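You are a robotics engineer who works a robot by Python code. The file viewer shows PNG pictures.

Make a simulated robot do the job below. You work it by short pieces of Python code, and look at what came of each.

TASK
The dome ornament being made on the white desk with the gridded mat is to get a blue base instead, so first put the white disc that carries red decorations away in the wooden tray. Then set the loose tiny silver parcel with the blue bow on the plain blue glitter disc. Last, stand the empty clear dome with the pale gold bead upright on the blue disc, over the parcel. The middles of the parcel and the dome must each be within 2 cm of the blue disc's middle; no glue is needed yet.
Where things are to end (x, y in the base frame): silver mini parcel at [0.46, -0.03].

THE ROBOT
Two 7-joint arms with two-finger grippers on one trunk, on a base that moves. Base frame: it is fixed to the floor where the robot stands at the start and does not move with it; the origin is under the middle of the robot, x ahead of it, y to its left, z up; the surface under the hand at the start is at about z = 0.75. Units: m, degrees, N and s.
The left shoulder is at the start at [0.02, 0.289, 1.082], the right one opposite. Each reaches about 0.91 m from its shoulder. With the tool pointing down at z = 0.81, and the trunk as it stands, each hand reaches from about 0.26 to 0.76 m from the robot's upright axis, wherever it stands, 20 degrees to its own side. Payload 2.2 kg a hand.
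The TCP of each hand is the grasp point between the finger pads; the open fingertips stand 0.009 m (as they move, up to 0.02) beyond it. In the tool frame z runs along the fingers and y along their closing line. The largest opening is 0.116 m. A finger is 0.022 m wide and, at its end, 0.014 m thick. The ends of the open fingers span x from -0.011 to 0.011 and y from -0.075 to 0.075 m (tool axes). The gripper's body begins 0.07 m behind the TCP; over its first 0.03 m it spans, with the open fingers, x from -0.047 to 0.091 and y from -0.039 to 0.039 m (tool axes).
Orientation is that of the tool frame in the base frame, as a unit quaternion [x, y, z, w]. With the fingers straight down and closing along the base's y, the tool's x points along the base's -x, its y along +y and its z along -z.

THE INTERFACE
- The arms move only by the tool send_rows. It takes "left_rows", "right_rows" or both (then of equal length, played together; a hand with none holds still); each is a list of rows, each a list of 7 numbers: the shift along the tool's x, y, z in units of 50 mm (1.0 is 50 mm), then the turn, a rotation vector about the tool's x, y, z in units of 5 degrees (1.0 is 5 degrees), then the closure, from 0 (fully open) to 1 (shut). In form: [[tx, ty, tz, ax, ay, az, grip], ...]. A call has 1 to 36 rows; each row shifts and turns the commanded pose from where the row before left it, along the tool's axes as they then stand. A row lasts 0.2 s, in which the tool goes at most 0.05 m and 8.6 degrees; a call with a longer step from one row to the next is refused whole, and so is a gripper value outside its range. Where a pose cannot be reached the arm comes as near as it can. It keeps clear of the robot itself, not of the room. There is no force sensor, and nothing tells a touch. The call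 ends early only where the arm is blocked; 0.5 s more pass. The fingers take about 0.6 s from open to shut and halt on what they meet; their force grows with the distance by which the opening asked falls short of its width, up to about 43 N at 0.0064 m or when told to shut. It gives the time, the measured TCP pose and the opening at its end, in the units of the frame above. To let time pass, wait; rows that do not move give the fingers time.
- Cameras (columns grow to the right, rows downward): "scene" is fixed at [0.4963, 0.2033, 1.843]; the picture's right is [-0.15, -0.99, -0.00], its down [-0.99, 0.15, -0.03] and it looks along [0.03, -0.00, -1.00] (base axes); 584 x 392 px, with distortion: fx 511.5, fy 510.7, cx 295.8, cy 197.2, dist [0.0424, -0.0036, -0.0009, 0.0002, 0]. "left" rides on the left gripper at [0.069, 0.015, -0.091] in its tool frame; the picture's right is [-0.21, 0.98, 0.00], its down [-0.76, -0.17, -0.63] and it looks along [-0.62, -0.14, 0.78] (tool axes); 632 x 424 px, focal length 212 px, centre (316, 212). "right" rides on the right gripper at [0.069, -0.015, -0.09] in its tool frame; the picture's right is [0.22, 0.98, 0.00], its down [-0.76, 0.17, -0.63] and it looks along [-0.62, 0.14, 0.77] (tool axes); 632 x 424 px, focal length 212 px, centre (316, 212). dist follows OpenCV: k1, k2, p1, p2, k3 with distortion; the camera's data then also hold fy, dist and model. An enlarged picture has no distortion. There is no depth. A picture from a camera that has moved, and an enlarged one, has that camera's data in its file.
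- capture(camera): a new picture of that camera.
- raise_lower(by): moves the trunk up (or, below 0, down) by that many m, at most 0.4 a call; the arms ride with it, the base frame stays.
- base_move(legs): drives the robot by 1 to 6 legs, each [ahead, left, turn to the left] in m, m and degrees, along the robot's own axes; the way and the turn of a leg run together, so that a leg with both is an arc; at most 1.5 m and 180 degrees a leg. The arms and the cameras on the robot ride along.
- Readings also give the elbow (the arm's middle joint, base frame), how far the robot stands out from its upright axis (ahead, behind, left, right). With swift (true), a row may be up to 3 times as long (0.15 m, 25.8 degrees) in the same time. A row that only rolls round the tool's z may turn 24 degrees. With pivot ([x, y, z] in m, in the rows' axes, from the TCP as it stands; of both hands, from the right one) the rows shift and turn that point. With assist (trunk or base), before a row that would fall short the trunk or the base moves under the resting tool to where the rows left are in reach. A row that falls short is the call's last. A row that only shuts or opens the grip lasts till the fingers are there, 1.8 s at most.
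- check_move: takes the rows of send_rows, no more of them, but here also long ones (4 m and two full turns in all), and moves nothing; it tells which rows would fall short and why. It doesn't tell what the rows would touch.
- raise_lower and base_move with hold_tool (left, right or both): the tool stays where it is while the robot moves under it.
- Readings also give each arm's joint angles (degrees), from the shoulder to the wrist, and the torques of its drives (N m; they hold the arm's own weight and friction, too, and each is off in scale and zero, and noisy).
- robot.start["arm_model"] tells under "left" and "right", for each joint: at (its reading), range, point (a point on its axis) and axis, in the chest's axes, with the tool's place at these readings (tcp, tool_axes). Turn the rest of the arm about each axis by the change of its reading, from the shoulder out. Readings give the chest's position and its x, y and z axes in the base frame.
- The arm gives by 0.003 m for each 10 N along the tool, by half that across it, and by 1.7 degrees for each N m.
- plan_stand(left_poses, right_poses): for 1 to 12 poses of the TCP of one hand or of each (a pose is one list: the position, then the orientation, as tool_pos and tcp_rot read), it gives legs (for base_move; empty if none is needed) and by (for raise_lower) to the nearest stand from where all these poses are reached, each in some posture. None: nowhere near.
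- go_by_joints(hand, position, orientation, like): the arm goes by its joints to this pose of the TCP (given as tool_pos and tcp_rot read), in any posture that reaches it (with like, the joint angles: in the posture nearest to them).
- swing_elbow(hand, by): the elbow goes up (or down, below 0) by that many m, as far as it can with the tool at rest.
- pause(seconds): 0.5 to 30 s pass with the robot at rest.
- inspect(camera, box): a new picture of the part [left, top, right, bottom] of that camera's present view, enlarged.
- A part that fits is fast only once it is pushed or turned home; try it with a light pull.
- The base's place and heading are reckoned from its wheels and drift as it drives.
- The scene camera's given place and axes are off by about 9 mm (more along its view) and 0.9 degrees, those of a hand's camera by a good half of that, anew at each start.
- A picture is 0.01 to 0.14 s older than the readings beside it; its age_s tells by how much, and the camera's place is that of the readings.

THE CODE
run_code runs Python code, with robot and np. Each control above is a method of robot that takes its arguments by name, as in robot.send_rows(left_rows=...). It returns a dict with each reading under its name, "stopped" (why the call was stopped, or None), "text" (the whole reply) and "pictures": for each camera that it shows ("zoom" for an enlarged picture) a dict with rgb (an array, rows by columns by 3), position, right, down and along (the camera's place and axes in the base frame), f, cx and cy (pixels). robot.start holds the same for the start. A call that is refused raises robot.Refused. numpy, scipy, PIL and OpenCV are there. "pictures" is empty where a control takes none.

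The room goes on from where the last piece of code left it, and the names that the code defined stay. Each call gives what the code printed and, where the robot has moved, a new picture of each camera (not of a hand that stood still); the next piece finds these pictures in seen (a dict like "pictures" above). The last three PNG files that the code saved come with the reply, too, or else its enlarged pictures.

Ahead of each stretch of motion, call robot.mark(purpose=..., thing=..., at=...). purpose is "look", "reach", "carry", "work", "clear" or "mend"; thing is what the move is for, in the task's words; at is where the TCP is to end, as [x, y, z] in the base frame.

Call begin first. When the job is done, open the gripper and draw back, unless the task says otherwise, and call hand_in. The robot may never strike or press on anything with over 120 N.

Request:
begin()

```text
The code runs in /workdir/runs/start0.
time_s: 0.0
left_tool_pos: [0.4539, 0.4463, 1.0256]
left_tcp_rot: [0.001, 1.0, -0.001, 0.0]
left_finger_gap: 0.1144
left_joint angles: [160.2, 11.0, -15.4, 103.4, -5.9, -54.5, -14.9]
left_joint torques: [10.16, -7.72, 1.01, -10.51, 0.02, 0.17, 0.1]
left_elbow: [0.1674, 0.3661, 1.4042]
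right_tool_pos: [0.4006, -0.0232, 1.0307]
right_tcp_rot: [0.0, 1.0, -0.001, 0.0]
right_finger_gap: 0.1144
right_joint angles: [157.0, -6.2, 39.1, 102.8, -11.9, -55.9, 45.1]
right_joint torques: [15.11, 7.08, 1.48, -7.97, 0.17, 0.18, 0.06]
right_elbow: [0.1825, -0.2328, 1.4023]
trunk travel left (down, up): [-0.225, 0.265]
robot x, y, heading: [0.0008, -0.0002, 0.1]
stands out: [0.507, 0.274, 0.522, 0.35]
chest position: [0.0026, 0.0011, 1.0817]
chest axes: [[1.0, 0.0, -0.0033], [0.0, 1.0, -0.0021], [0.0033, 0.0021, 1.0]]
at 0 s; pictures: scene, right, left
```

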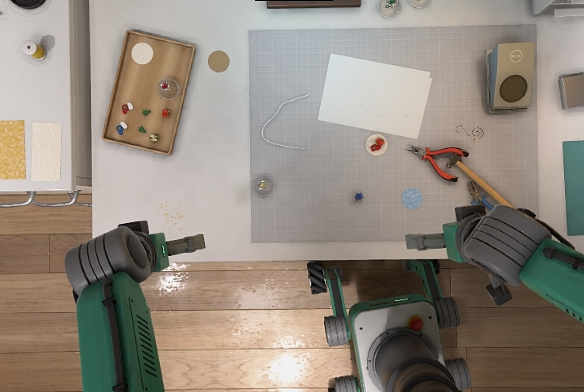

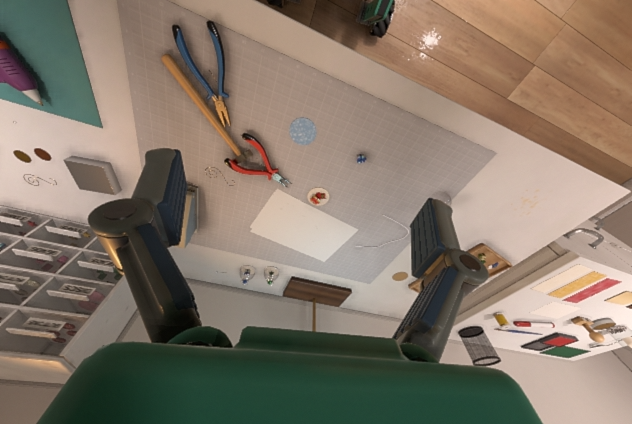

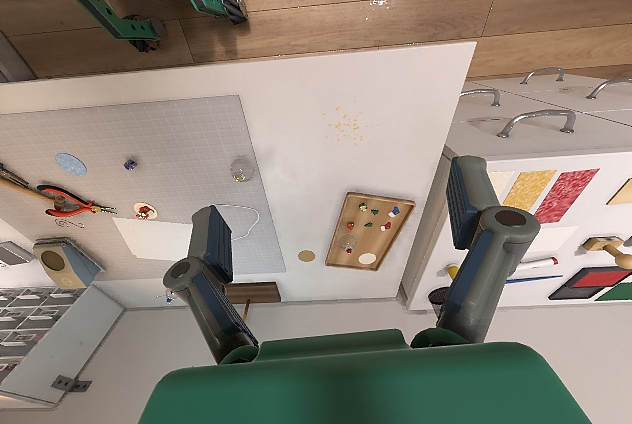

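```python
import numpy as np, cv2
from PIL import Image
print(robot.start.keys())
for k,v in robot.start['pictures'].items():
    print(k,{a:b for a,b in v.items() if a!='rgb'})
print(robot.start['arm_model'])
Z={}
for n,b in dict(tray=[90,20,240,165],mid=[335,120,445,220],dome=[230,155,296,215]).items():
    r=robot.inspect(camera='scene',box=b)
    Z[n]=r['pictures']['zoom']
    print(n,{a:b for a,b in Z[n].items() if a!='rgb'},Z[n]['rgb'].shape)
```

```text
dict_keys(['stopped', 'text', 'time_s', 'left_tool_pos', 'left_tcp_rot', 'left_finger_gap', 'left_joint angles', 'left_joint torques', 'left_elbow', 'right_tool_pos', 'right_tcp_rot', 'right_finger_gap', 'right_joint angles', 'right_joint torques', 'right_elbow', 'trunk travel left (down, up)', 'robot x, y, heading', 'stands out', 'chest position', 'chest axes', 'pictures', 'arm_model'])
scene {'position': array([0.4963, 0.2033, 1.843 ]), 'right': array([-1.518e-01, -9.884e-01, -1.000e-04]), 'down': array([-0.9881,  0.1517, -0.0266]), 'along': array([ 0.0264, -0.0039, -0.9996]), 'f': 511.5, 'cx': 295.8, 'cy': 197.2, 'fy': 510.7, 'dist': array([ 0.0424, -0.0036, -0.0009,  0.0002,  0.    ]), 'model': 'radial', 'age_s': 0.043}
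right {'position': array([ 0.3316, -0.0386,  1.1218]), 'right': array([-0.2143,  0.9767, -0.0012]), 'down': array([0.7569, 0.1668, 0.6318]), 'along': array([ 0.6173,  0.1345, -0.7751]), 'f': 211.6, 'cx': 316.0, 'cy': 212.0, 'age_s': 0.014}
left {'position': array([0.3834, 0.4628, 1.117 ]), 'right': array([ 0.2132,  0.977 , -0.0032]), 'down': array([ 0.7571, -0.1632,  0.6326]), 'along': array([ 0.6175, -0.1373, -0.7745]), 'f': 211.6, 'cx': 316.0, 'cy': 212.0, 'age_s': 0.048}
{'left': {'at': [160.23, 10.99, -15.44, 103.43, -5.85, -54.52, -14.89], 'range': [[-66.0, 170.0], [-23.0, 147.0], [-147.0, 147.0], [2.0, 144.0], [-164.0, 164.0], [-115.0, 115.0], [-172.0, 172.0]], 'point': [[0.0164, 0.2133, 0.0016], [0.0164, 0.2863, 0.0017], [0.0523, 0.3069, 0.1028], [0.164, 0.3631, 0.327], [0.2654, 0.3934, 0.2906], [0.446, 0.4417, 0.1592], [0.4464, 0.4419, 0.1042]], 'axis': [[0.0, -1.0, -0.0021], [-0.9422, -0.0007, 0.3351], [-0.3289, -0.1886, -0.9253], [-0.3124, 0.9464, -0.0818], [-0.7904, -0.2111, 0.575], [0.257, -0.9664, -0.0016], [-0.0059, -0.0032, 1.0]], 'slides': [False, False, False, False, False, False, False], 'tcp': [0.4473, 0.4424, -0.0484], 'tool_axes': [[-1.0, -0.0001, -0.0059], [-0.0001, 1.0, 0.0032], [0.0059, 0.0032, -1.0]]}, 'right': {'at': [157.01, -6.15, 39.1, 102.78, -11.88, -55.88, 45.13], 'range': [[-66.0, 170.0], [-23.0, 147.0], [-147.0, 147.0], [2.0, 144.0], [-164.0, 164.0], [-115.0, 115.0], [-172.0, 172.0]], 'point': [[0.0164, -0.2179, 0.0006], [0.0164, -0.2909, 0.0005], [0.0585, -0.2794, 0.1006], [0.1782, -0.233, 0.3229], [0.2578, -0.1621, 0.2886], [0.3919, -0.0275, 0.1617], [0.3922, -0.0273, 0.1067]], 'axis': [[0.0, -1.0, -0.0021], [0.9219, 0.0008, -0.3875], [0.3852, 0.1052, 0.9168], [-0.6137, 0.7712, 0.1693], [0.5869, 0.5891, -0.5554], [0.7093, -0.7049, 0.0019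], [0.006, 0.0034, -1.0]], 'slides': [False, False, False, False, False, False, False], 'tcp': [0.3931, -0.0268, -0.0459], 'tool_axes': [[-1.0, -0.0008, -0.006], [-0.0008, 1.0, 0.0033], [0.006, 0.0034, -1.0]]}}
tray {'position': array([0.4963, 0.2033, 1.843 ]), 'right': array([-1.518e-01, -9.884e-01, -1.000e-04]), 'down': array([-0.9881,  0.1517, -0.0266]), 'along': array([ 0.0264, -0.0039, -0.9996]), 'f': 1386.8, 'cx': 644.1, 'cy': 478.1, 'age_s': 0.043} (391, 584, 3)
mid {'position': array([0.4963, 0.2033, 1.843 ]), 'right': array([-1.518e-01, -9.884e-01, -1.000e-04]), 'down': array([-0.9881,  0.1517, -0.0266]), 'along': array([ 0.0264, -0.0039, -0.9996]), 'f': 2001.6, 'cx': -75.5, 'cy': 302.1, 'age_s': 0.043} (391, 584, 3)
dome {'position': array([0.4963, 0.2033, 1.843 ]), 'right': array([-1.518e-01, -9.884e-01, -1.000e-04]), 'down': array([-0.9881,  0.1517, -0.0266]), 'along': array([ 0.0264, -0.0039, -0.9996]), 'f': 3331.6, 'cx': 505.4, 'cy': 275.2, 'age_s': 0.043} (391, 584, 3)
at 0 s; pictures: 002_zoom.png, 003_zoom.png, 004_zoom.png
```

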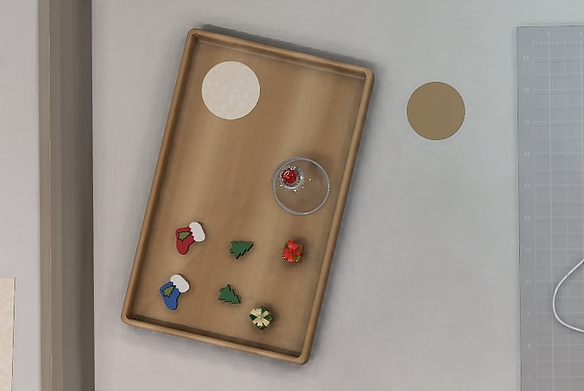

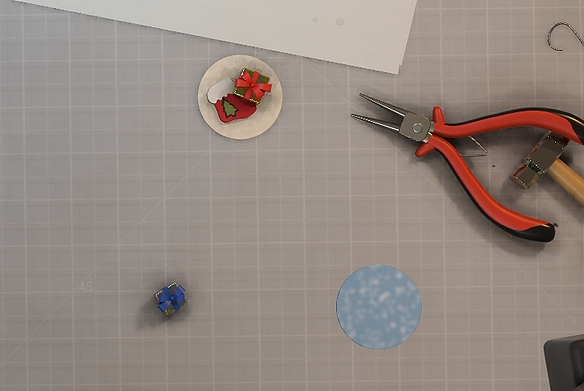

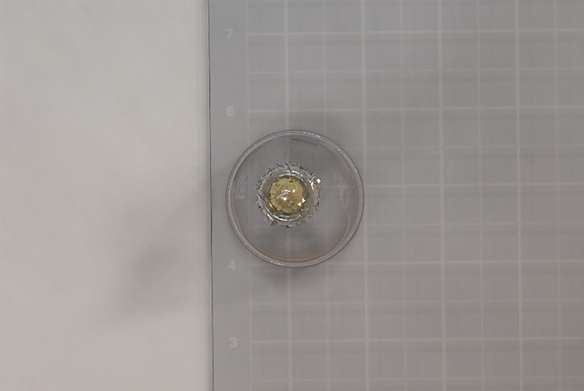

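```python
def ray(p,u,v):
    x=(u-p['cx'])/p['f']; y=(v-p['cy'])/p.get('fy',p['f'])
    if 'dist' in p:
        K=np.array([[p['f'],0,p['cx']],[0,p['fy'],p['cy']],[0,0,1]])
        x,y=cv2.undistortPoints(np.array([[[u,v]]],float),K,np.array(p['dist']))[0,0]
    d=x*np.array(p['right'])+y*np.array(p['down'])+np.array(p['along'])
    return np.array(p['position']),d/np.linalg.norm(d)
def onz(p,u,v,z):
    o,d=ray(p,u,v); return o+d*(z-o[2])/d[2]
def proj(p,X):
    d=np.array(X)-p['position']; z=d@p['along']
    return np.array([p['cx']+p['f']*(d@p['right'])/z, p['cy']+p.get('fy',p['f'])*(d@p['down'])/z])
def tri(*rays):
    A=np.zeros((3,3));b=np.zeros(3)
    for o,d in rays:
        M=np.eye(3)-np.outer(d,d);A+=M;b+=M@o
    X=np.linalg.solve(A,b)
    return X,[float(np.linalg.norm(np.cross(X-o,d))) for o,d in rays]
def zoom(cam,box,name=None):
    z=robot.inspect(camera=cam,box=[int(a) for a in box])['pictures']['zoom']
    if name: Z[name]=z
    return z
np.set_printoptions(precision=4,suppress=True)
print('white',onz(Z['mid'],240,97,.75),'blue',onz(Z['mid'],379,307,.75),'parcel',onz(Z['mid'],171,298,.76),'dome',onz(Z['dome'],295,198,.75))
zoom('scene',[352,128,400,162],'s_white')
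zoom('right',[280,110,390,215],'r_all')
zoom('left',[110,145,170,230],'l_wp')
```

```text
white [0.61   0.0112 0.75  ] blue [ 0.4848 -0.0459  0.75  ] parcel [0.5068 0.0669 0.76  ] dome [0.5607 0.2635 0.75  ]
at 0 s; pictures: 005_zoom.png, 006_zoom.png, 007_zoom.png
```

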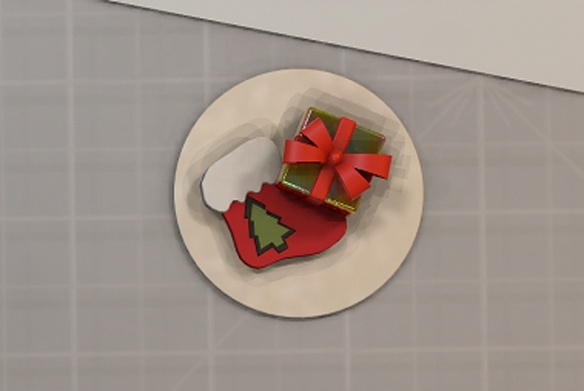

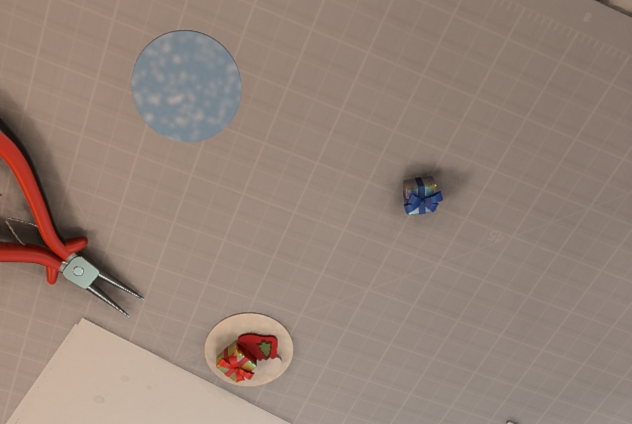

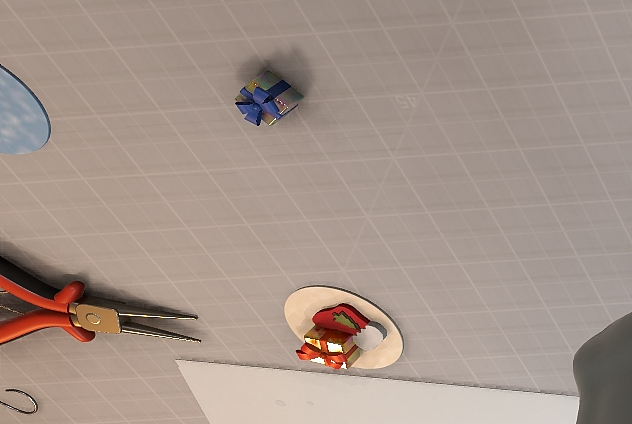

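```python
R,L=Z['r_all'],Z['l_wp']
for z in (.75,.753):
    print(z,'R blue',onz(R,186,86,z),'R white',onz(R,249,349,z),'L white',onz(L,344,327,z))
print('white',tri(ray(R,249,349),ray(L,344,327)))
print('white w scene',tri(ray(R,249,349),ray(L,344,327),ray(Z['s_white'],299,194)))
print('parcel knot',tri(ray(R,423,201),ray(L,255,107)))
print('red knot',tri(ray(R,235,369),ray(L,324,355)))
zoom('left',[215,145,270,200],'l_dome')
zoom('left',[310,180,425,280],'l_tray')
zoom('right',[400,175,470,235],'r_dome')
```

```text
0.75 R blue [ 0.4568 -0.0349  0.75  ] R white [0.5846 0.0217 0.75  ] L white [0.5918 0.0265 0.75  ]
0.753 R blue [ 0.4558 -0.035   0.753 ] R white [0.5826 0.0212 0.753 ] L white [0.5901 0.0301 0.753 ]
white (array([0.5914, 0.0226, 0.745 ]), [0.0027904395322974522, 0.0027904395322973408])
white w scene (array([0.6012, 0.0156, 0.738 ]), [0.011072241664934424, 0.004026603391819085, 0.01164767969249244])
parcel knot (array([0.4851, 0.08  , 0.7579]), [0.0030193141877369657, 0.003019314187737162])
red knot (array([0.5972, 0.0163, 0.7568]), [0.002460848250993716, 0.002460848250993579])
at 0 s; pictures: 008_zoom.png, 009_zoom.png, 010_zoom.png
```

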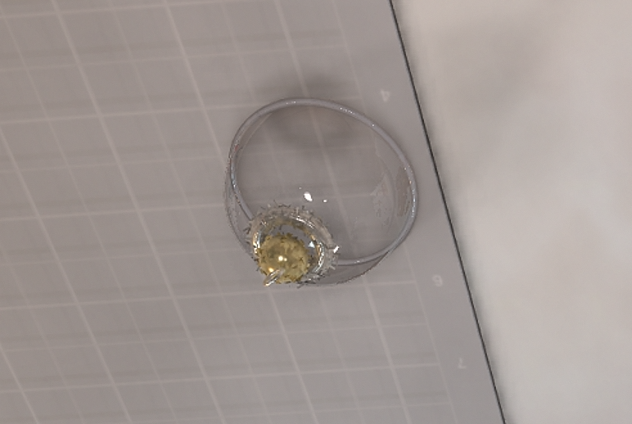

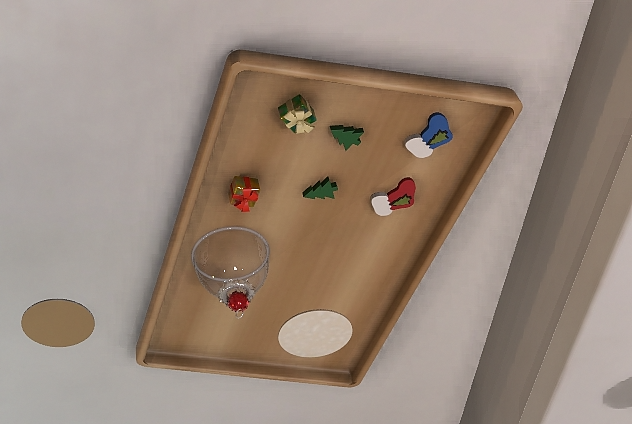

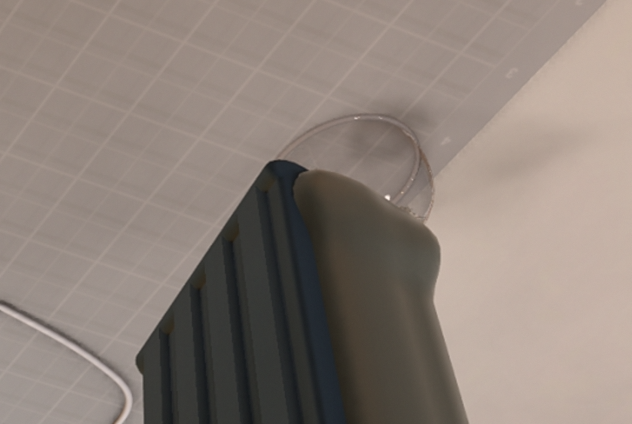

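```python
LT=Z['l_tray'];ST=Z['tray']
for n,a,b in [('plain white',(315,333),(231,90)),('red dome base',(230,256),(301,186)),('red stocking',(396,196),(188,238)),('tree',(322,189),(241,248)),('tan',(58,322),(436,110))]:
    print(n,onz(LT,*a,.756),onz(ST,*b,.756),tri(ray(LT,*a),ray(ST,*b)))
for uv in [(191,28),(374,70),(305,364),(122,322),(222,168)]: print(uv,onz(ST,*uv,.76))
for uv in [(232,50),(523,98),(357,387),(137,364)]: print(uv,onz(LT,*uv,.768))
print('dome',onz(Z['l_dome'],322,182,.75))
q=[0,1,0,0]
print(robot.plan_stand(left_poses=[[.59,.02,.775]+q,[.78,.53,.78]+q,[.78,.53,.85]+q,[.54,.275,.78]+q,[.457,-.033,.80]+q],right_poses=[[.484,.08,.77]+q,[.457,-.033,.77]+q])['text'])
zoom('scene',[280,240,500,392],'base')
zoom('left',[0,0,300,110],'l_base')
zoom('right',[300,0,632,200],'r_base')
```

```text
plain white [0.8576 0.4988 0.756 ] [0.8777 0.4751 0.756 ] (array([0.8903, 0.4922, 0.7272]), [0.009749226408662374, 0.009749226408662222])
red dome base [0.7759 0.4549 0.756 ] [0.7938 0.4315 0.756 ] (array([0.8053, 0.4464, 0.7247]), [0.008496345845537894, 0.008496345845537826])
red stocking [0.7475 0.5498 0.756 ] [0.7666 0.5255 0.756 ] (array([0.7762, 0.5465, 0.7235]), [0.010898288760839028, 0.01089828876083904])
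tree [0.7337 0.5104 0.756 ] [0.7524 0.4854 0.756 ] (array([0.763 , 0.5049, 0.7211]), [0.010306711321460705, 0.010306711321460783])
tan [0.813  0.3425 0.756 ] [0.8374 0.3174 0.756 ] (array([0.8514, 0.3261, 0.7204]), [0.0056361123442829775, 0.00563611234428282])
(191, 28) [0.9299 0.4982 0.76  ]
(374, 70) [0.8749 0.3605 0.76  ]
(305, 364) [0.6535 0.4479 0.76  ]
(122, 322) [0.708  0.5849 0.76  ]
(222, 168) [0.8163 0.49   0.76  ]
(232, 50) [0.6245 0.4731 0.768 ]
(523, 98) [0.682  0.6075 0.768 ]
(357, 387) [0.9033 0.5208 0.768 ]
(137, 364) [0.8494 0.3855 0.768 ]
dome [0.5415 0.2842 0.75  ]
legs: [[0.225, -0.075, 0.0]]
by: -0.1
at 0 s; pictures: scene, 012_zoom.png, 013_zoom.png, 014_zoom.png
```

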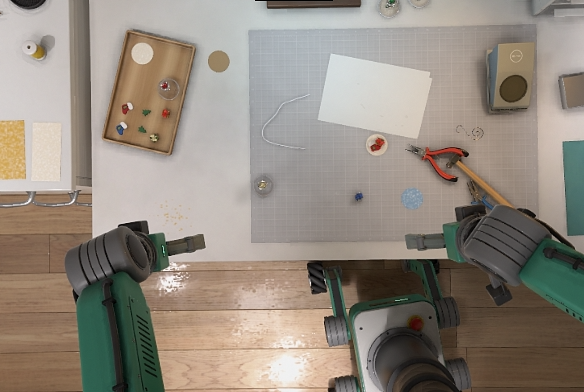

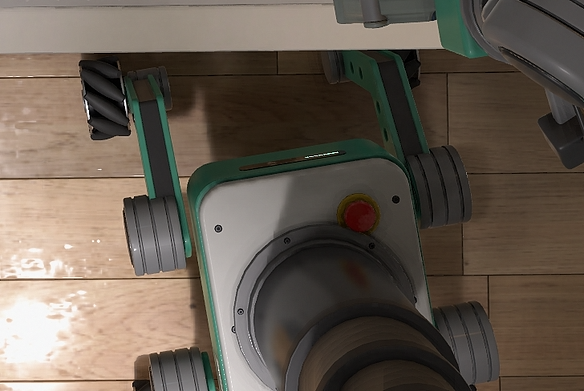

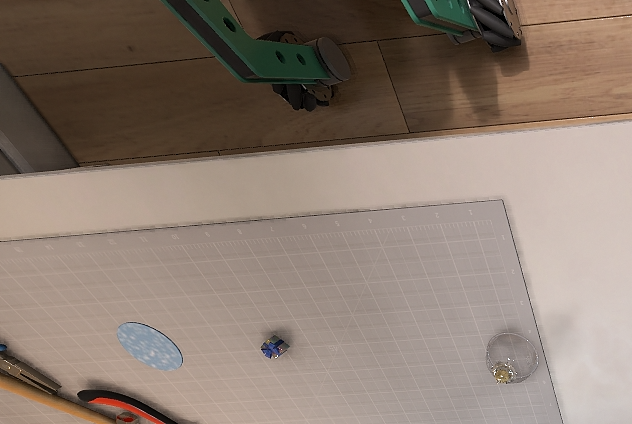

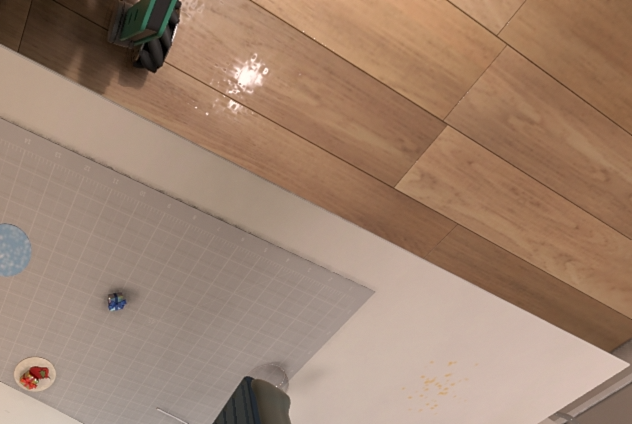

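```python
from scipy.spatial.transform import Rotation as Rot, Slerp
R0=Rot.from_quat([0,1,0,0])
def down(yaw=0,tilt=0):
    # yaw about base z; tilt>0: fingers lean forward (away from the camera side)
    return Rot.from_euler('z',yaw,degrees=True)*Rot.from_euler('y',-tilt,degrees=True)*R0
def rows_from(p,Rr,poses):
    out=[]
    for (p2,R2,g) in poses:
        out.append([float(a) for a in list(Rr.inv().apply(np.array(p2)-p)/.05)+list(np.degrees((Rr.inv()*R2).as_rotvec())/5)+[g]])
        p=np.array(p2,float);Rr=R2
    return out
S=robot.start
def cur(h,s=None):
    s=s or S
    return np.array(s[h+'_tool_pos'],float),Rot.from_quat(s[h+'_tcp_rot'])
for bx,by in [(.14,.0),(.16,.03),(.18,0)]:
    b=np.array([bx,by,0])
    W=[([.59,.023,.88],-31),([.59,.023,.775],-31),([.59,.023,.86],-31),([.795,.513,.86],10),([.795,.513,.78],10),([.795,.513,.88],10),([.484,.08,.86],-30),([.484,.08,.77],-30),([.457,-.033,.77],-30),([.457,-.033,.85],-30),([.54,.28,.85],-20),([.54,.28,.77],-20),([.457,-.033,.82],-30)]
    lr=rows_from(*cur('left'),[(np.array(p)-b,down(y),0) for p,y in W])
    rr=rows_from(*cur('right'),[([.36,-.33,1.03],down(0),0)]*len(W))
    print(bx,by,robot.check_move(left_rows=lr,right_rows=rr)['text'])
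zoom('scene',[340,182,380,210],'s_parcel')
```

```text
0.14 0.0 every row is in reach
0.16 0.03 every row is in reach
0.18 0 every row is in reach
at 0 s; pictures: scene, 019_zoom.png
```

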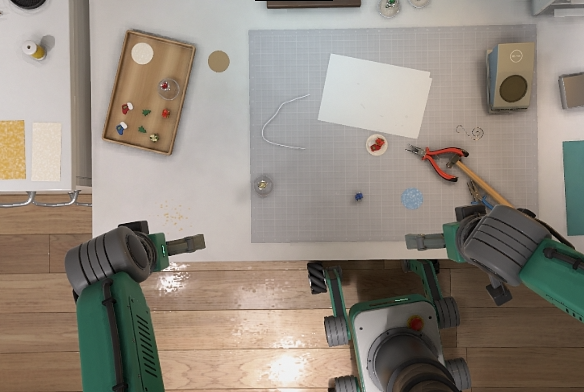

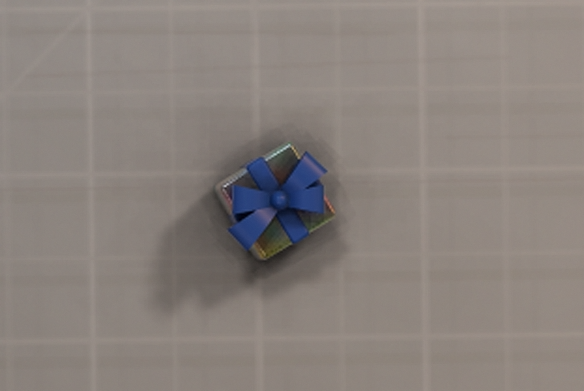

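```python
for uv in [(78,168),(0,66),(320,105),(505,45)]: print(uv,onz(Z['l_base'],*uv,0))
ps=robot.start['pictures']['scene']
for uv in [(100,261),(300,260),(450,259)]: print(uv,onz(ps,*uv,.75))
zoom('right',[150,0,420,130],'r_b2')
```

```text
(78, 168) [ 0.2525 -0.8051  0.    ]
(0, 66) [ 0.0874 -0.7795  0.    ]
(320, 105) [ 0.2698 -0.2214  0.    ]
(505, 45) [0.266 0.178 0.   ]
(100, 261) [0.4542 0.6294 0.75  ]
(300, 260) [0.3913 0.2105 0.75  ]
(450, 259) [ 0.3455 -0.1044  0.75  ]
at 0 s; pictures: 021_zoom.png
```

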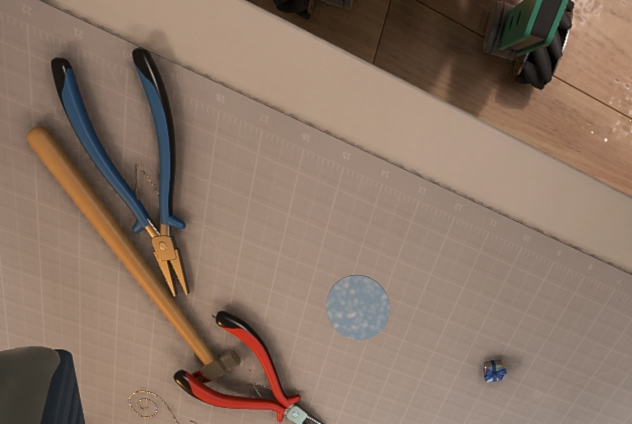

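```python
P0=robot.start['pictures']
robot.mark(purpose='reach',thing='white disc with red decorations',at=[0.596,0.02,0.775])
S=robot.base_move(legs=[[0.15,0.0,0.0]])
print(S['text'])
```

```text
time_s: 1.7
left_tool_pos: [0.6063, 0.4495, 1.0263]
left_tcp_rot: [-0.002, 1.0, 0.0, -0.002]
left_finger_gap: 0.1144
left_joint angles: [160.2, 11.0, -15.5, 103.4, -5.8, -54.6, -14.9]
left_joint torques: [10.14, -7.05, 0.99, -10.81, 0.03, 0.08, 0.1]
left_elbow: [0.3182, 0.3682, 1.4061]
right_tool_pos: [0.5534, -0.0214, 1.0307]
right_tcp_rot: [-0.003, 1.0, 0.0, -0.001]
right_finger_gap: 0.1144
right_joint angles: [157.0, -6.2, 39.1, 102.7, -11.9, -56.0, 45.1]
right_joint torques: [15.24, 6.57, 1.49, -8.33, 0.19, 0.08, 0.01]
right_elbow: [0.3385, -0.2299, 1.4054]
trunk travel left (down, up): [-0.225, 0.265]
robot x, y, heading: [0.1534, 0.0023, 0.3]
stands out: [0.508, 0.291, 0.522, 0.35]
chest position: [0.1566, 0.0035, 1.0805]
chest axes: [[1.0, 0.003, -0.0042], [-0.003, 1.0, -0.0021], [0.0041, 0.0022, 1.0]]
at 2 s; pictures: scene, right, left
```

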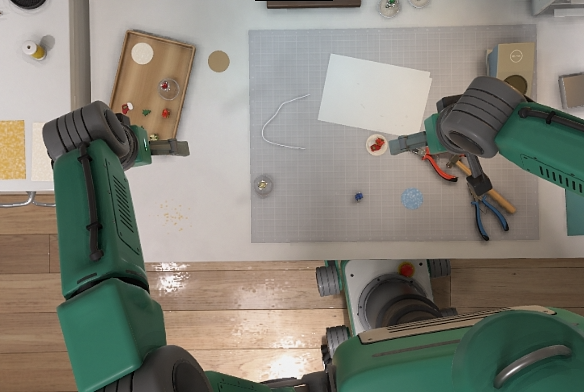

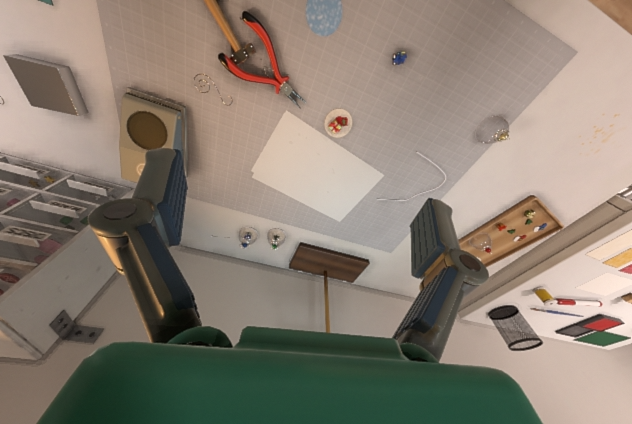

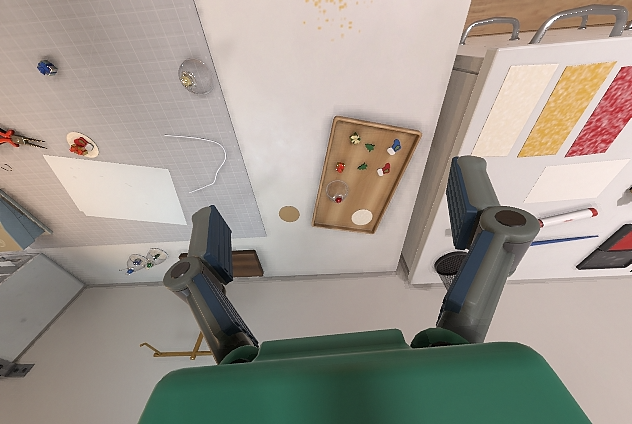

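```python
P1=dict(seen); S1=S
zoom('right',[310,35,420,145],'r1')
zoom('left',[25,50,115,165],'l1')
zoom('left',[165,50,225,105],'l1_dome')
```

```text
at 2 s; pictures: 024_zoom.png, 025_zoom.png, 026_zoom.png
```

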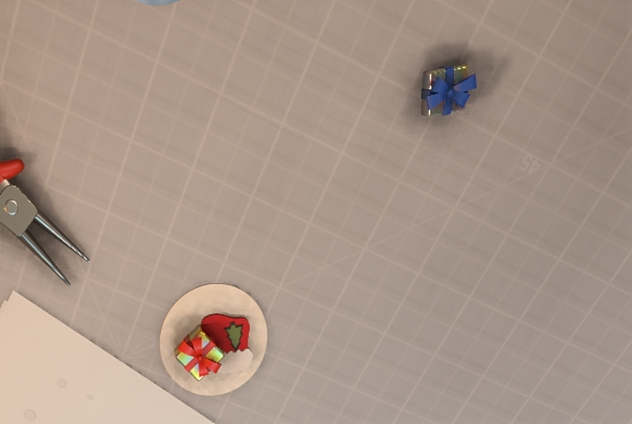

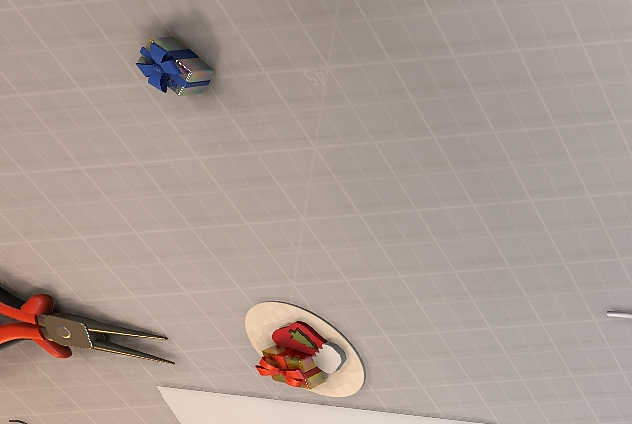

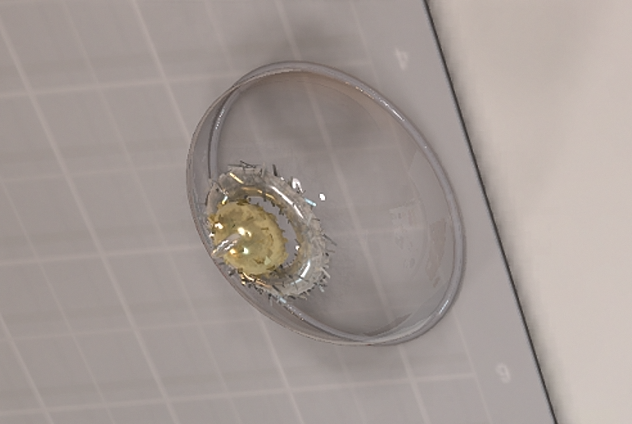

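```python
zoom('left',[300,108,430,240],'l1_tray')
zoom('right',[465,105,525,155],'r1_dome')
zoom('right',[290,0,365,50],'r1_blue')
```

```text
at 2 s; pictures: 027_zoom.png, 028_zoom.png, 029_zoom.png
```

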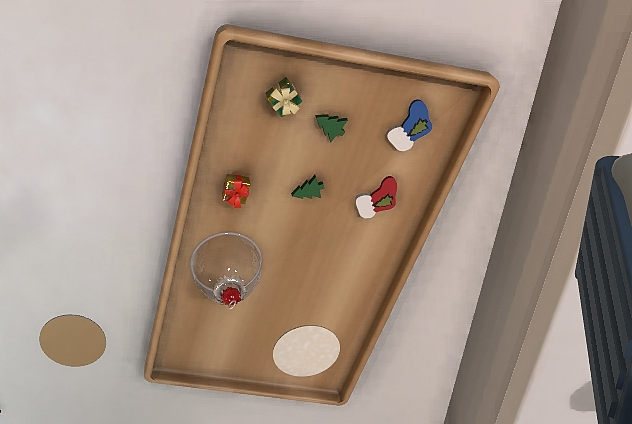

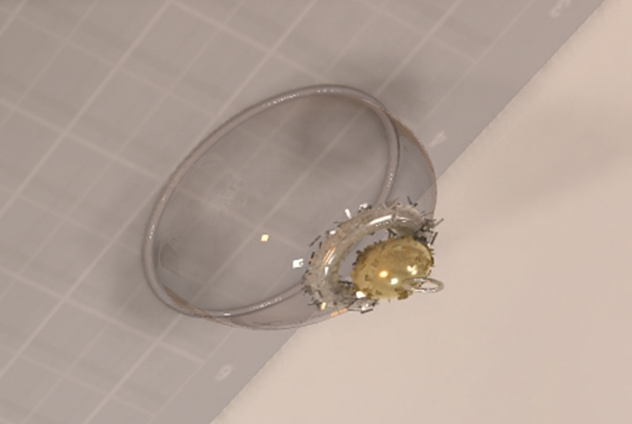

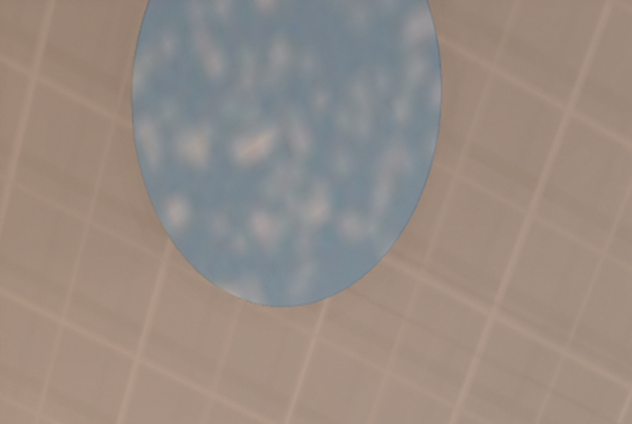

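```python
R1,L1=Z['r1'],Z['l1']
print('white',tri(ray(R,249,349),ray(L,344,327),ray(R1,214,339),ray(L1,306,349)))
print('red knot',tri(ray(R,235,369),ray(L,324,355),ray(R1,199,356),ray(L1,279,372)))
print('blue knot',tri(ray(R,423,201),ray(L,255,107),ray(R1,450,93),ray(L1,158,67)))
print('bead',tri(ray(Z['l_dome'],284,259),ray(Z['l1_dome'],248,238),ray(Z['r1_dome'],393,268)))
print('dome base',tri(ray(Z['l_dome'],322,182),ray(Z['l1_dome'],337,203),ray(Z['r1_dome'],271,201)))
print('tray white',tri(ray(LT,315,333),ray(Z['l1_tray'],306,350)))
print('tan',tri(ray(LT,58,322),ray(Z['l1_tray'],72,340)))
from scipy.interpolate import CubicSpline, PchipInterpolator
def path(p0,Rs,g0,way,vmax=.04,wmax=6.5,nmin=2,n=None):
    # way: list of (pos,Rot,grip); smooth path through them with eased speed
    P=np.array([p0]+[np.array(w[0],float) for w in way]); RR=Rot.concatenate([Rs]+[w[1] for w in way]); G=np.array([g0]+[w[2] for w in way])
    seg=[max(np.linalg.norm(P[i+1]-P[i])/vmax,np.degrees((RR[i].inv()*RR[i+1]).magnitude())/wmax,1e-3) for i in range(len(way))]
    s=np.concatenate([[0],np.cumsum(seg)])
    f=PchipInterpolator(s,P); sl=Slerp(s,RR)
    N=n or max(nmin,int(np.ceil(s[-1]+2)))
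    while True:
        k=np.arange(N)+.5; v=np.minimum(1,np.minimum(k/1.8,(N-k)/2.4)); t=np.minimum(np.cumsum(v)/v.sum()*s[-1],s[-1])
        poses=[(f(a),sl(a),float(np.interp(a,s,G))) for a in t]
        rows=np.array(rows_from(p0,Rs,poses))
        if np.linalg.norm(rows[:,:3],axis=1).max()<.98 and np.linalg.norm(rows[:,3:6],axis=1).max()<1.68: return rows.tolist()
        N+=1
GR={'left':0.,'right':0.}
def gg(gap): return float(np.clip(1-gap/.116,0,1))
def brief(s,h='left'):
    p,r=cur(h,s); e=(r*R0.inv()).as_euler('zyx',degrees=True)
    print(s['stopped'],'t',s['time_s'],p,'ypr',e.round(2),'gap',s[h+'_finger_gap'],'\n q',s[h+'_joint angles'],'\n tq',s[h+'_joint torques'],'elbow',s[h+'_elbow'],'chest',s['chest position'])
lr=path(*cur('left'),0,[([.596,.04,.89],down(-31),gg(.04)),([.596,.018,.835],down(-31),gg(.036))])
rr=path(*cur('right'),0,[([.50,-.30,1.03],down(0),0)],vmax=.045)
rr+= [[0]*7]*(len(lr)-len(rr))
print(len(lr),robot.check_move(left_rows=lr,right_rows=rr)['text'])
```

```text
white (array([0.5888, 0.0236, 0.7465]), [0.0018841174361793336, 0.004390015228075677, 0.005884152690899467, 0.002890674302225475])
red knot (array([0.5938, 0.0172, 0.7593]), [0.0017091248776451057, 0.00447594682871943, 0.006002826007048751, 0.002913809059075406])
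blue knot (array([0.4837, 0.0804, 0.7591]), [0.002233528132503729, 0.004056281334005117, 0.004824201672843389, 0.002766689223408411])
bead (array([0.5404, 0.283 , 0.7841]), [0.003003882750643277, 0.0022654963928068106, 0.005026179948024582])
dome base (array([0.5395, 0.2827, 0.7474]), [0.002938648000776586, 0.0019967256030359263, 0.004828796729627339])
tray white (array([0.863 , 0.4985, 0.7518]), [0.0007631622029710168, 0.0007631622029707518])
tan (array([0.8218, 0.3393, 0.749 ]), [0.000842890500397977, 0.0008428905003978527])
16 every row is in reach
at 2 s; pictures: scene
```

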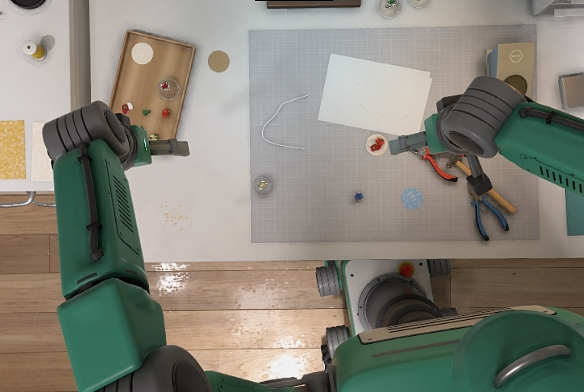

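```python
robot.mark(purpose='reach',thing='white disc with red decorations',at=[0.596,0.018,0.835])
S=robot.send_rows(left_rows=lr,right_rows=rr); GR['left']=gg(.036)
brief(S)
P2=dict(seen); S2=S
z=zoom('left',[230,90,420,230],'l2')
```

```text
None t 6.4 [0.5936 0.016  0.836 ] ypr [-31.1    0.08   0.14] gap 0.0339 
 q [134.0, -15.4, 30.9, 99.5, -21.4, -35.4, 18.5] 
 tq [12.58, 7.1, 1.91, -7.25, 0.01, 0.22, 0.11] elbow [0.4397, 0.1804, 1.3022] chest [0.1565, -0.0022, 1.0793]
at 6 s; pictures: scene, right, left, 033_zoom.png
```

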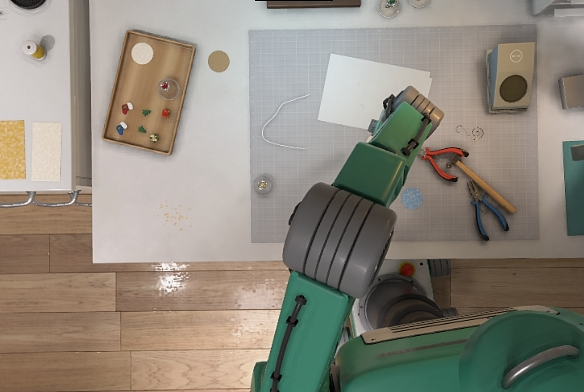

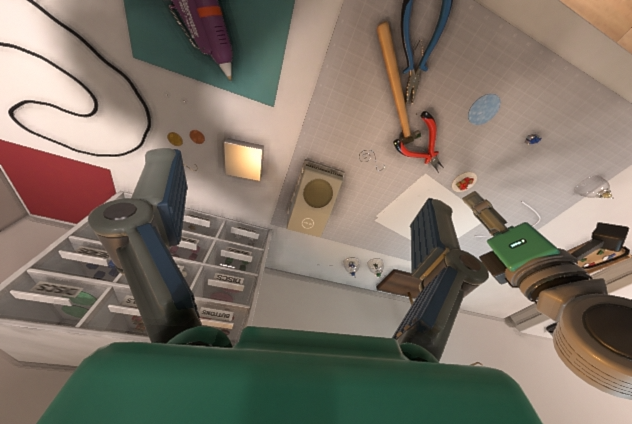

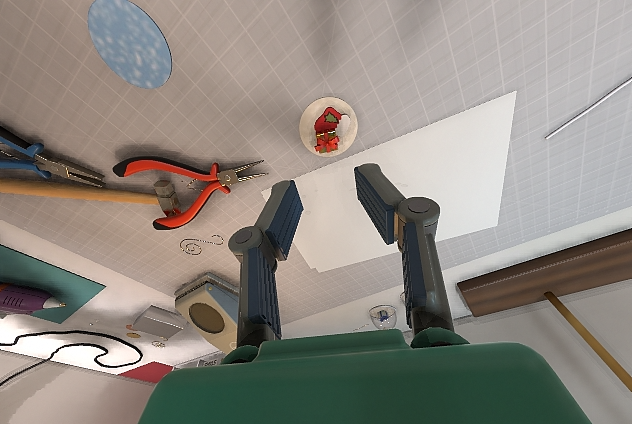

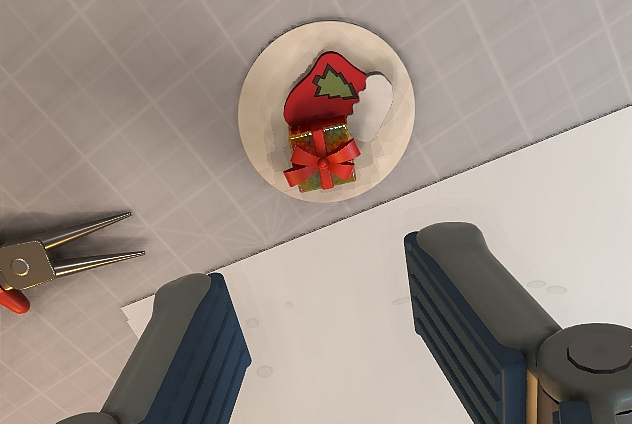

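```python
zoom('left',[290,90,370,162],'l2_disc')
zoom('left',[265,150,400,230],'l2_f')
zoom('left',[70,0,200,95],'l2_blue')
def incam(p,s,h='left'):
    t,r=cur(h,s); q=dict(p)
    q['position']=r.inv().apply(p['position']-t)
    for k in('right','down','along'): q[k]=r.inv().apply(p[k])
    return q
T=incam(Z['l2'],S2); print({k:v for k,v in T.items() if k!='rgb'})
for uv,y in [((215,273),-.017),((251,364),-.017),((406,235),.017),((414,330),.017)]:
    o,d=ray(T,*uv); print(uv,o+d*(y-o[1])/d[1], onz(T,*uv,.02))
```

```text
{'position': array([ 0.0694,  0.0174, -0.0914]), 'right': array([-0.2154,  0.9765, -0.001 ]), 'down': array([-0.7549, -0.1672, -0.6342]), 'along': array([-0.6194, -0.1358,  0.7732]), 'f': 641.0, 'cx': 288.7, 'cy': 369.5, 'age_s': 0.029}
(215, 273) [-0.0048 -0.017   0.0426] [ 0.0077 -0.0112  0.02  ]
(251, 364) [-0.0382 -0.017   0.0482] [-0.0165 -0.0101  0.02  ]
(406, 235) [ 0.0718  0.017  -0.0959] [0.0079 0.027  0.02  ]
(414, 330) [ 0.073   0.017  -0.0962] [-0.015   0.0264  0.02  ]
at 6 s; pictures: 035_zoom.png, 036_zoom.png, 037_zoom.png
```

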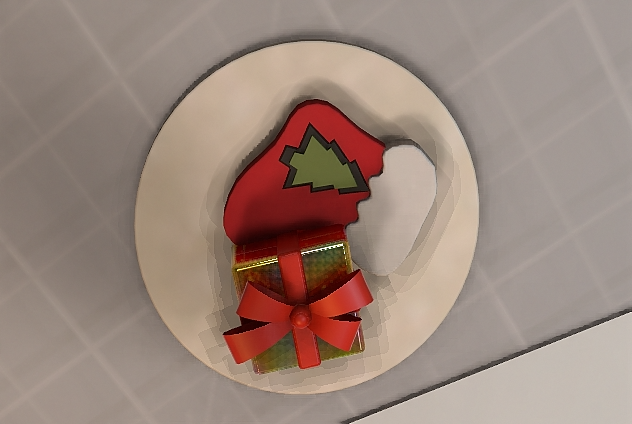

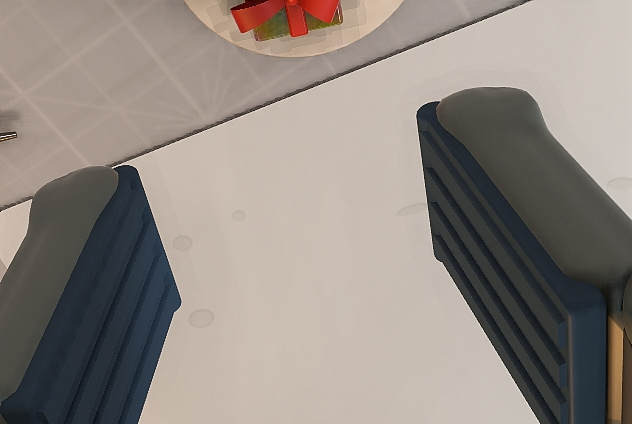

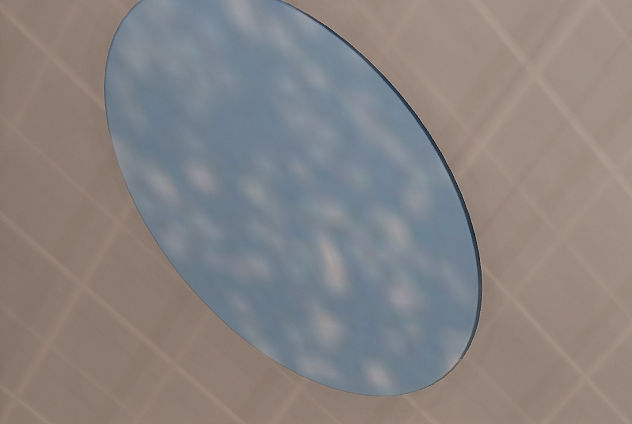

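```python
c=robot.capture(camera='left'); print(c.keys()); print(c['text'])
for p,s in [(P0['left'],robot.start),(P1['left'],S1),(P2['left'],S2),(c['pictures']['left'],S2)]:
    T=incam(p,s); print(p['position'],T['position'],T['right'],T['along'])
def crop(p,box,k):
    im=Image.fromarray(p['rgb']).crop(box); return im.resize((im.width*k,im.height*k),Image.BICUBIC)
a=crop(P1['left'],(180,195,250,290),7); b=crop(P1['left'],(435,145,505,240),7)
im=Image.new('RGB',(a.width*2,a.height)); im.paste(a,(0,0)); im.paste(b,(a.width,0)); im.save('f_open.png')
```

```text
dict_keys(['stopped', 'text', 'taken', 'pictures'])
taken
[0.3834 0.4628 1.117 ] [ 0.0705  0.0162 -0.0914] [-0.2112  0.9774  0.0012] [-0.6178 -0.1345  0.7748]
[0.5382 0.4635 1.1163] [ 0.0684  0.0143 -0.0897] [-0.2158  0.9763  0.0028] [-0.618  -0.139   0.7737]
[0.5382 0.4635 1.1163] [ 0.2793  0.3549 -0.2791] [0.3234 0.9462 0.0058] [-0.5994  0.2     0.775 ]
[0.5433 0.0665 0.9276] [ 0.0694  0.0174 -0.0914] [-0.2154  0.9765 -0.001 ] [-0.6194 -0.1358  0.7732]
at 6 s; pictures: f_open.png
```

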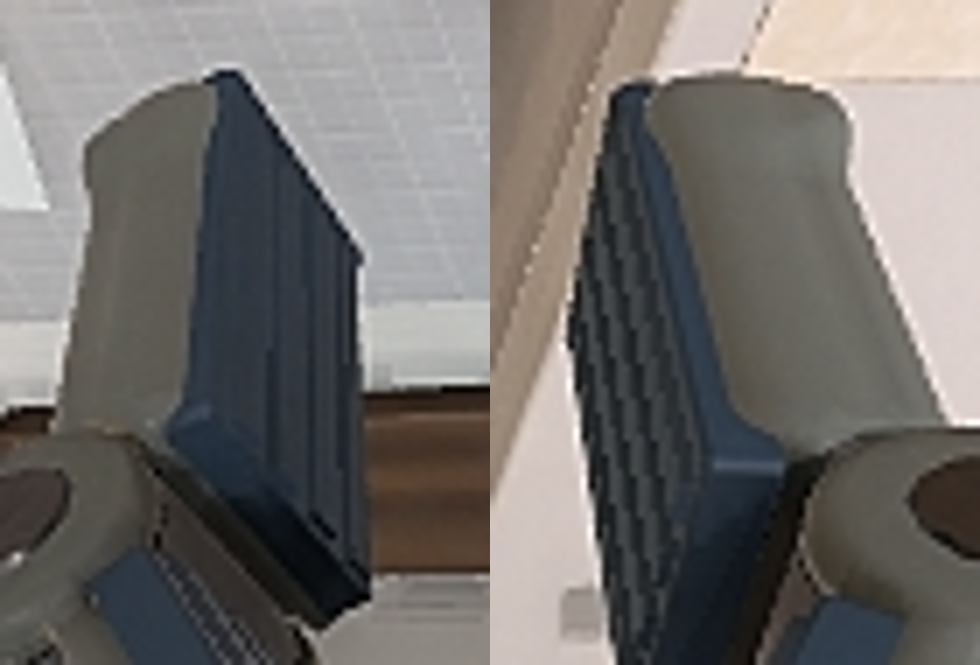

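```python
P2=dict(seen)
def mosaic(cam,boxes):
    return [zoom(cam,b) for b in boxes]
M2=mosaic('left',[[0,0,210,141],[190,0,400,141],[390,0,600,141],[190,70,400,211]])
def ortho(ps,x0,x1,y0,y1,z,res=.0004):
    xs=np.arange(x1,x0,-res); ys=np.arange(y1,y0,-res)
    X,Y=np.meshgrid(xs,ys,indexing='ij'); Pw=np.stack([X,Y,np.full_like(X,z)],-1)
    out=np.zeros(X.shape+(3,),np.uint8)
    for p in ps:
        d=Pw-p['position']; zz=d@p['along']; u=(p['cx']+p['f']*(d@p['right'])/zz).astype(np.float32); v=(p['cy']+p['f']*(d@p['down'])/zz).astype(np.float32)
        w=cv2.remap(p['rgb'],u,v,cv2.INTER_LINEAR); m=(u>=0)&(v>=0)&(u<=p['rgb'].shape[1]-1)&(v<=p['rgb'].shape[0]-1)&(zz>0)
        out[m]=w[m]
    return out
o=ortho(M2,.42,.72,-.15,.25,.75); Image.fromarray(o).save('o.png')
```

```text
at 6 s; pictures: o.png
```

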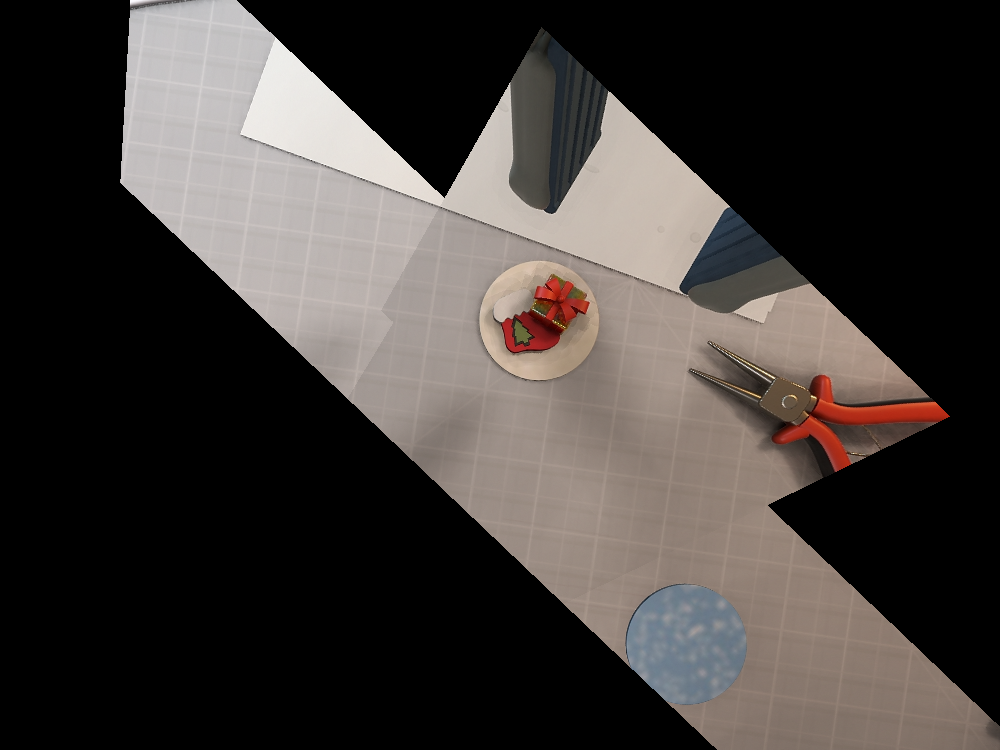

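```python
from scipy.optimize import minimize, least_squares
from scipy import ndimage as ndi
def gridfit(ps,h0=.75,excl=(),vis=None):
    D=[];Wt=[]
    for p in ps:
        rgb=p['rgb'].astype(float); g=rgb.mean(2); lo=ndi.gaussian_filter(g,5); r=(ndi.gaussian_filter(g,1.)-lo)/lo
        bad=ndi.binary_dilation(np.abs(r)>.09,iterations=9)|(lo<70)
        vv,uu=np.mgrid[:g.shape[0],:g.shape[1]]
        d=((uu-p['cx'])/p['f'])[...,None]*p['right']+((vv-p['cy'])/p['f'])[...,None]*p['down']+p['along']
        X=p['position']+d*((h0-p['position'][2])/d[...,2:3])
        m=~bad&(d[...,2]<0)&(X[...,1]<.28)&(X[...,1]>-.25)&(X[...,0]>.39+.15*X[...,1])&(X[...,0]<.72)
        m&=~((X[...,0]>.59+.36*(X[...,1]+.06)-.012)&(X[...,1]<.165))
        for c,rad in [((.457,-.034),.03),((.59,.023),.03),((.484,.08),.02),((.54,.283),.035)]+list(excl):
            m&=np.hypot(X[...,0]-c[0],X[...,1]-c[1])>rad
        m[::2,1::2]=False;m[1::2,::2]=False
        D.append(d[m]);Wt.append(np.clip(r[m],-.03,.03))
    D=np.concatenate(D);Wt=np.concatenate(Wt);Wt-=Wt.mean();o=ps[0]['position']
    def uv(x):
        d=Rot.from_rotvec(np.radians([x[0],x[1],0])).apply(D); X=d[:,:2]*((x[2]/1000+h0-o[2])/d[:,2:3]); th=np.radians(x[3])
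        return (X[:,0]*np.cos(th)+X[:,1]*np.sin(th))/.0254,(-X[:,0]*np.sin(th)+X[:,1]*np.cos(th))/.0254
    def sc(x,H=(1,2,3,4,5,6)):
        u,v=uv(x); return -sum(abs((Wt*np.exp(2j*np.pi*k*u)).sum())+abs((Wt*np.exp(2j*np.pi*k*v)).sum()) for k in H)/len(Wt)*1000
    x=np.array([0,0,0,-8.5])
    for H in [(1,),(1,2),(1,2,3,4,5,6)]:
        res=minimize(sc,x,args=(H,),method='Nelder-Mead',options=dict(xatol=.01,fatol=1e-4,initial_simplex=x+np.vstack([np.zeros(4),np.diag([.3,.3,1.5,.4])])));x=res.x
    return x,res.fun,len(Wt)
print('P2',gridfit(M2))
print('P1',gridfit([P1['left']]),gridfit([Z['l1'],Z['l1_dome']]))
print('P0',gridfit([Z['l_base'],Z['l_wp'],Z['l_dome']]))
```

```text
P2 (array([ 0.172 , -0.1306,  4.5293, -8.1652]), np.float64(-9.30563701687807), 371205)
P1 (array([ 0.3878, -0.0722,  2.0827, -8.1684]), np.float64(-13.827608733049765), 13453) (array([ 0.39  , -0.1103,  2.4759, -8.1682]), np.float64(-13.90024738093714), 145585)
P0 (array([ 0.3373, -0.0746,  4.1395, -8.1671]), np.float64(-15.863545213710289), 183691)
at 6 s; pictures: none, as the robot has not moved
```

```python
CP=np.array([.069,.015,-.091]); Ts=[incam(P0['left'],robot.start),incam(P1['left'],S1),incam(P2['left'],S2)]
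CR=Rot.from_matrix(np.array([np.array([t['right'],t['down'],t['along']]).T for t in Ts])).mean()
print(CR.as_matrix().T)
def tcp_of(p):
    Rc=Rot.from_matrix(np.array([p['right'],p['down'],p['along']]).T); Rt=Rc*CR.inv()
    return p['position']-Rt.apply(CP),Rt
for p in (P0['left'],P1['left'],P2['left']):
    t,r=tcp_of(p); print(t,(r*R0.inv()).as_euler('zyx',degrees=True))
F=Z['l2_f'];Fo=P1['left']
obs=[(Fo,(213.1,204.8),1,-1,.1144,0),(Fo,(231.2,231.4),-1,-1,.1144,0),(Fo,(452.4,157.4),1,1,.1144,0),(Fo,(445.5,192.4),-1,1,.1144,0),
     (F,(134,168),1,-1,.0339,1),(F,(181,305),-1,-1,.0339,1),(F,(417,108),1,1,.0339,1),(F,(435,259),-1,1,.0339,1)]
def fres(x,rot=(-.3,-.1)):
    Rc=Rot.from_rotvec(np.radians([x[8],x[9],x[3]]))*CR; o=CP+x[:3]/1000; out=[]
    for p,uv,sx,sy,g,k in obs:
        X=np.array([sx*x[4]/1000,sy*(g/2+x[7]/1000),(.009,x[5]/1000)[k]])
        d=Rc.inv().apply(X-o); out+=list((d[:2]/d[2]-(np.array(uv)-[p['cx'],p['cy']])/p['f'])*d[2]*1000/.3)
    return out+[x[6],x[7]/1.,(x[8]-rot[0])/.2,(x[9]-rot[1])/.2,x[3]/.6]
r=least_squares(fres,np.array([0,0,0,0,11,19,0,0,0,0.])); print(r.x,np.round(r.fun,1))
```

```text
[[-0.2142  0.9768  0.001 ]
 [-0.7561 -0.1651 -0.6333]
 [-0.6184 -0.1364  0.7739]]
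[0.4523 0.4477 1.0259] [ 0.0561  0.0772 -0.1093]
[0.6069 0.4485 1.025 ] [ 0.1313  0.2387 -0.1069]
[0.5946 0.0182 0.8365] [-31.176   -0.047    0.1828]
[-9.48   -7.6228 17.2135  0.5104  9.3661 16.309   0.     -2.086  -0.4176
 -0.0988] [ 0.4 -0.3  0.2 -0.2  0.3 -0.7  0.2  1.1 -0.4  0.2 -0.6 -0.2 -0.1  0.8
  0.1 -0.6  0.  -2.1 -0.6  0.   0.9]
at 6 s; pictures: none, as the robot has not moved
```

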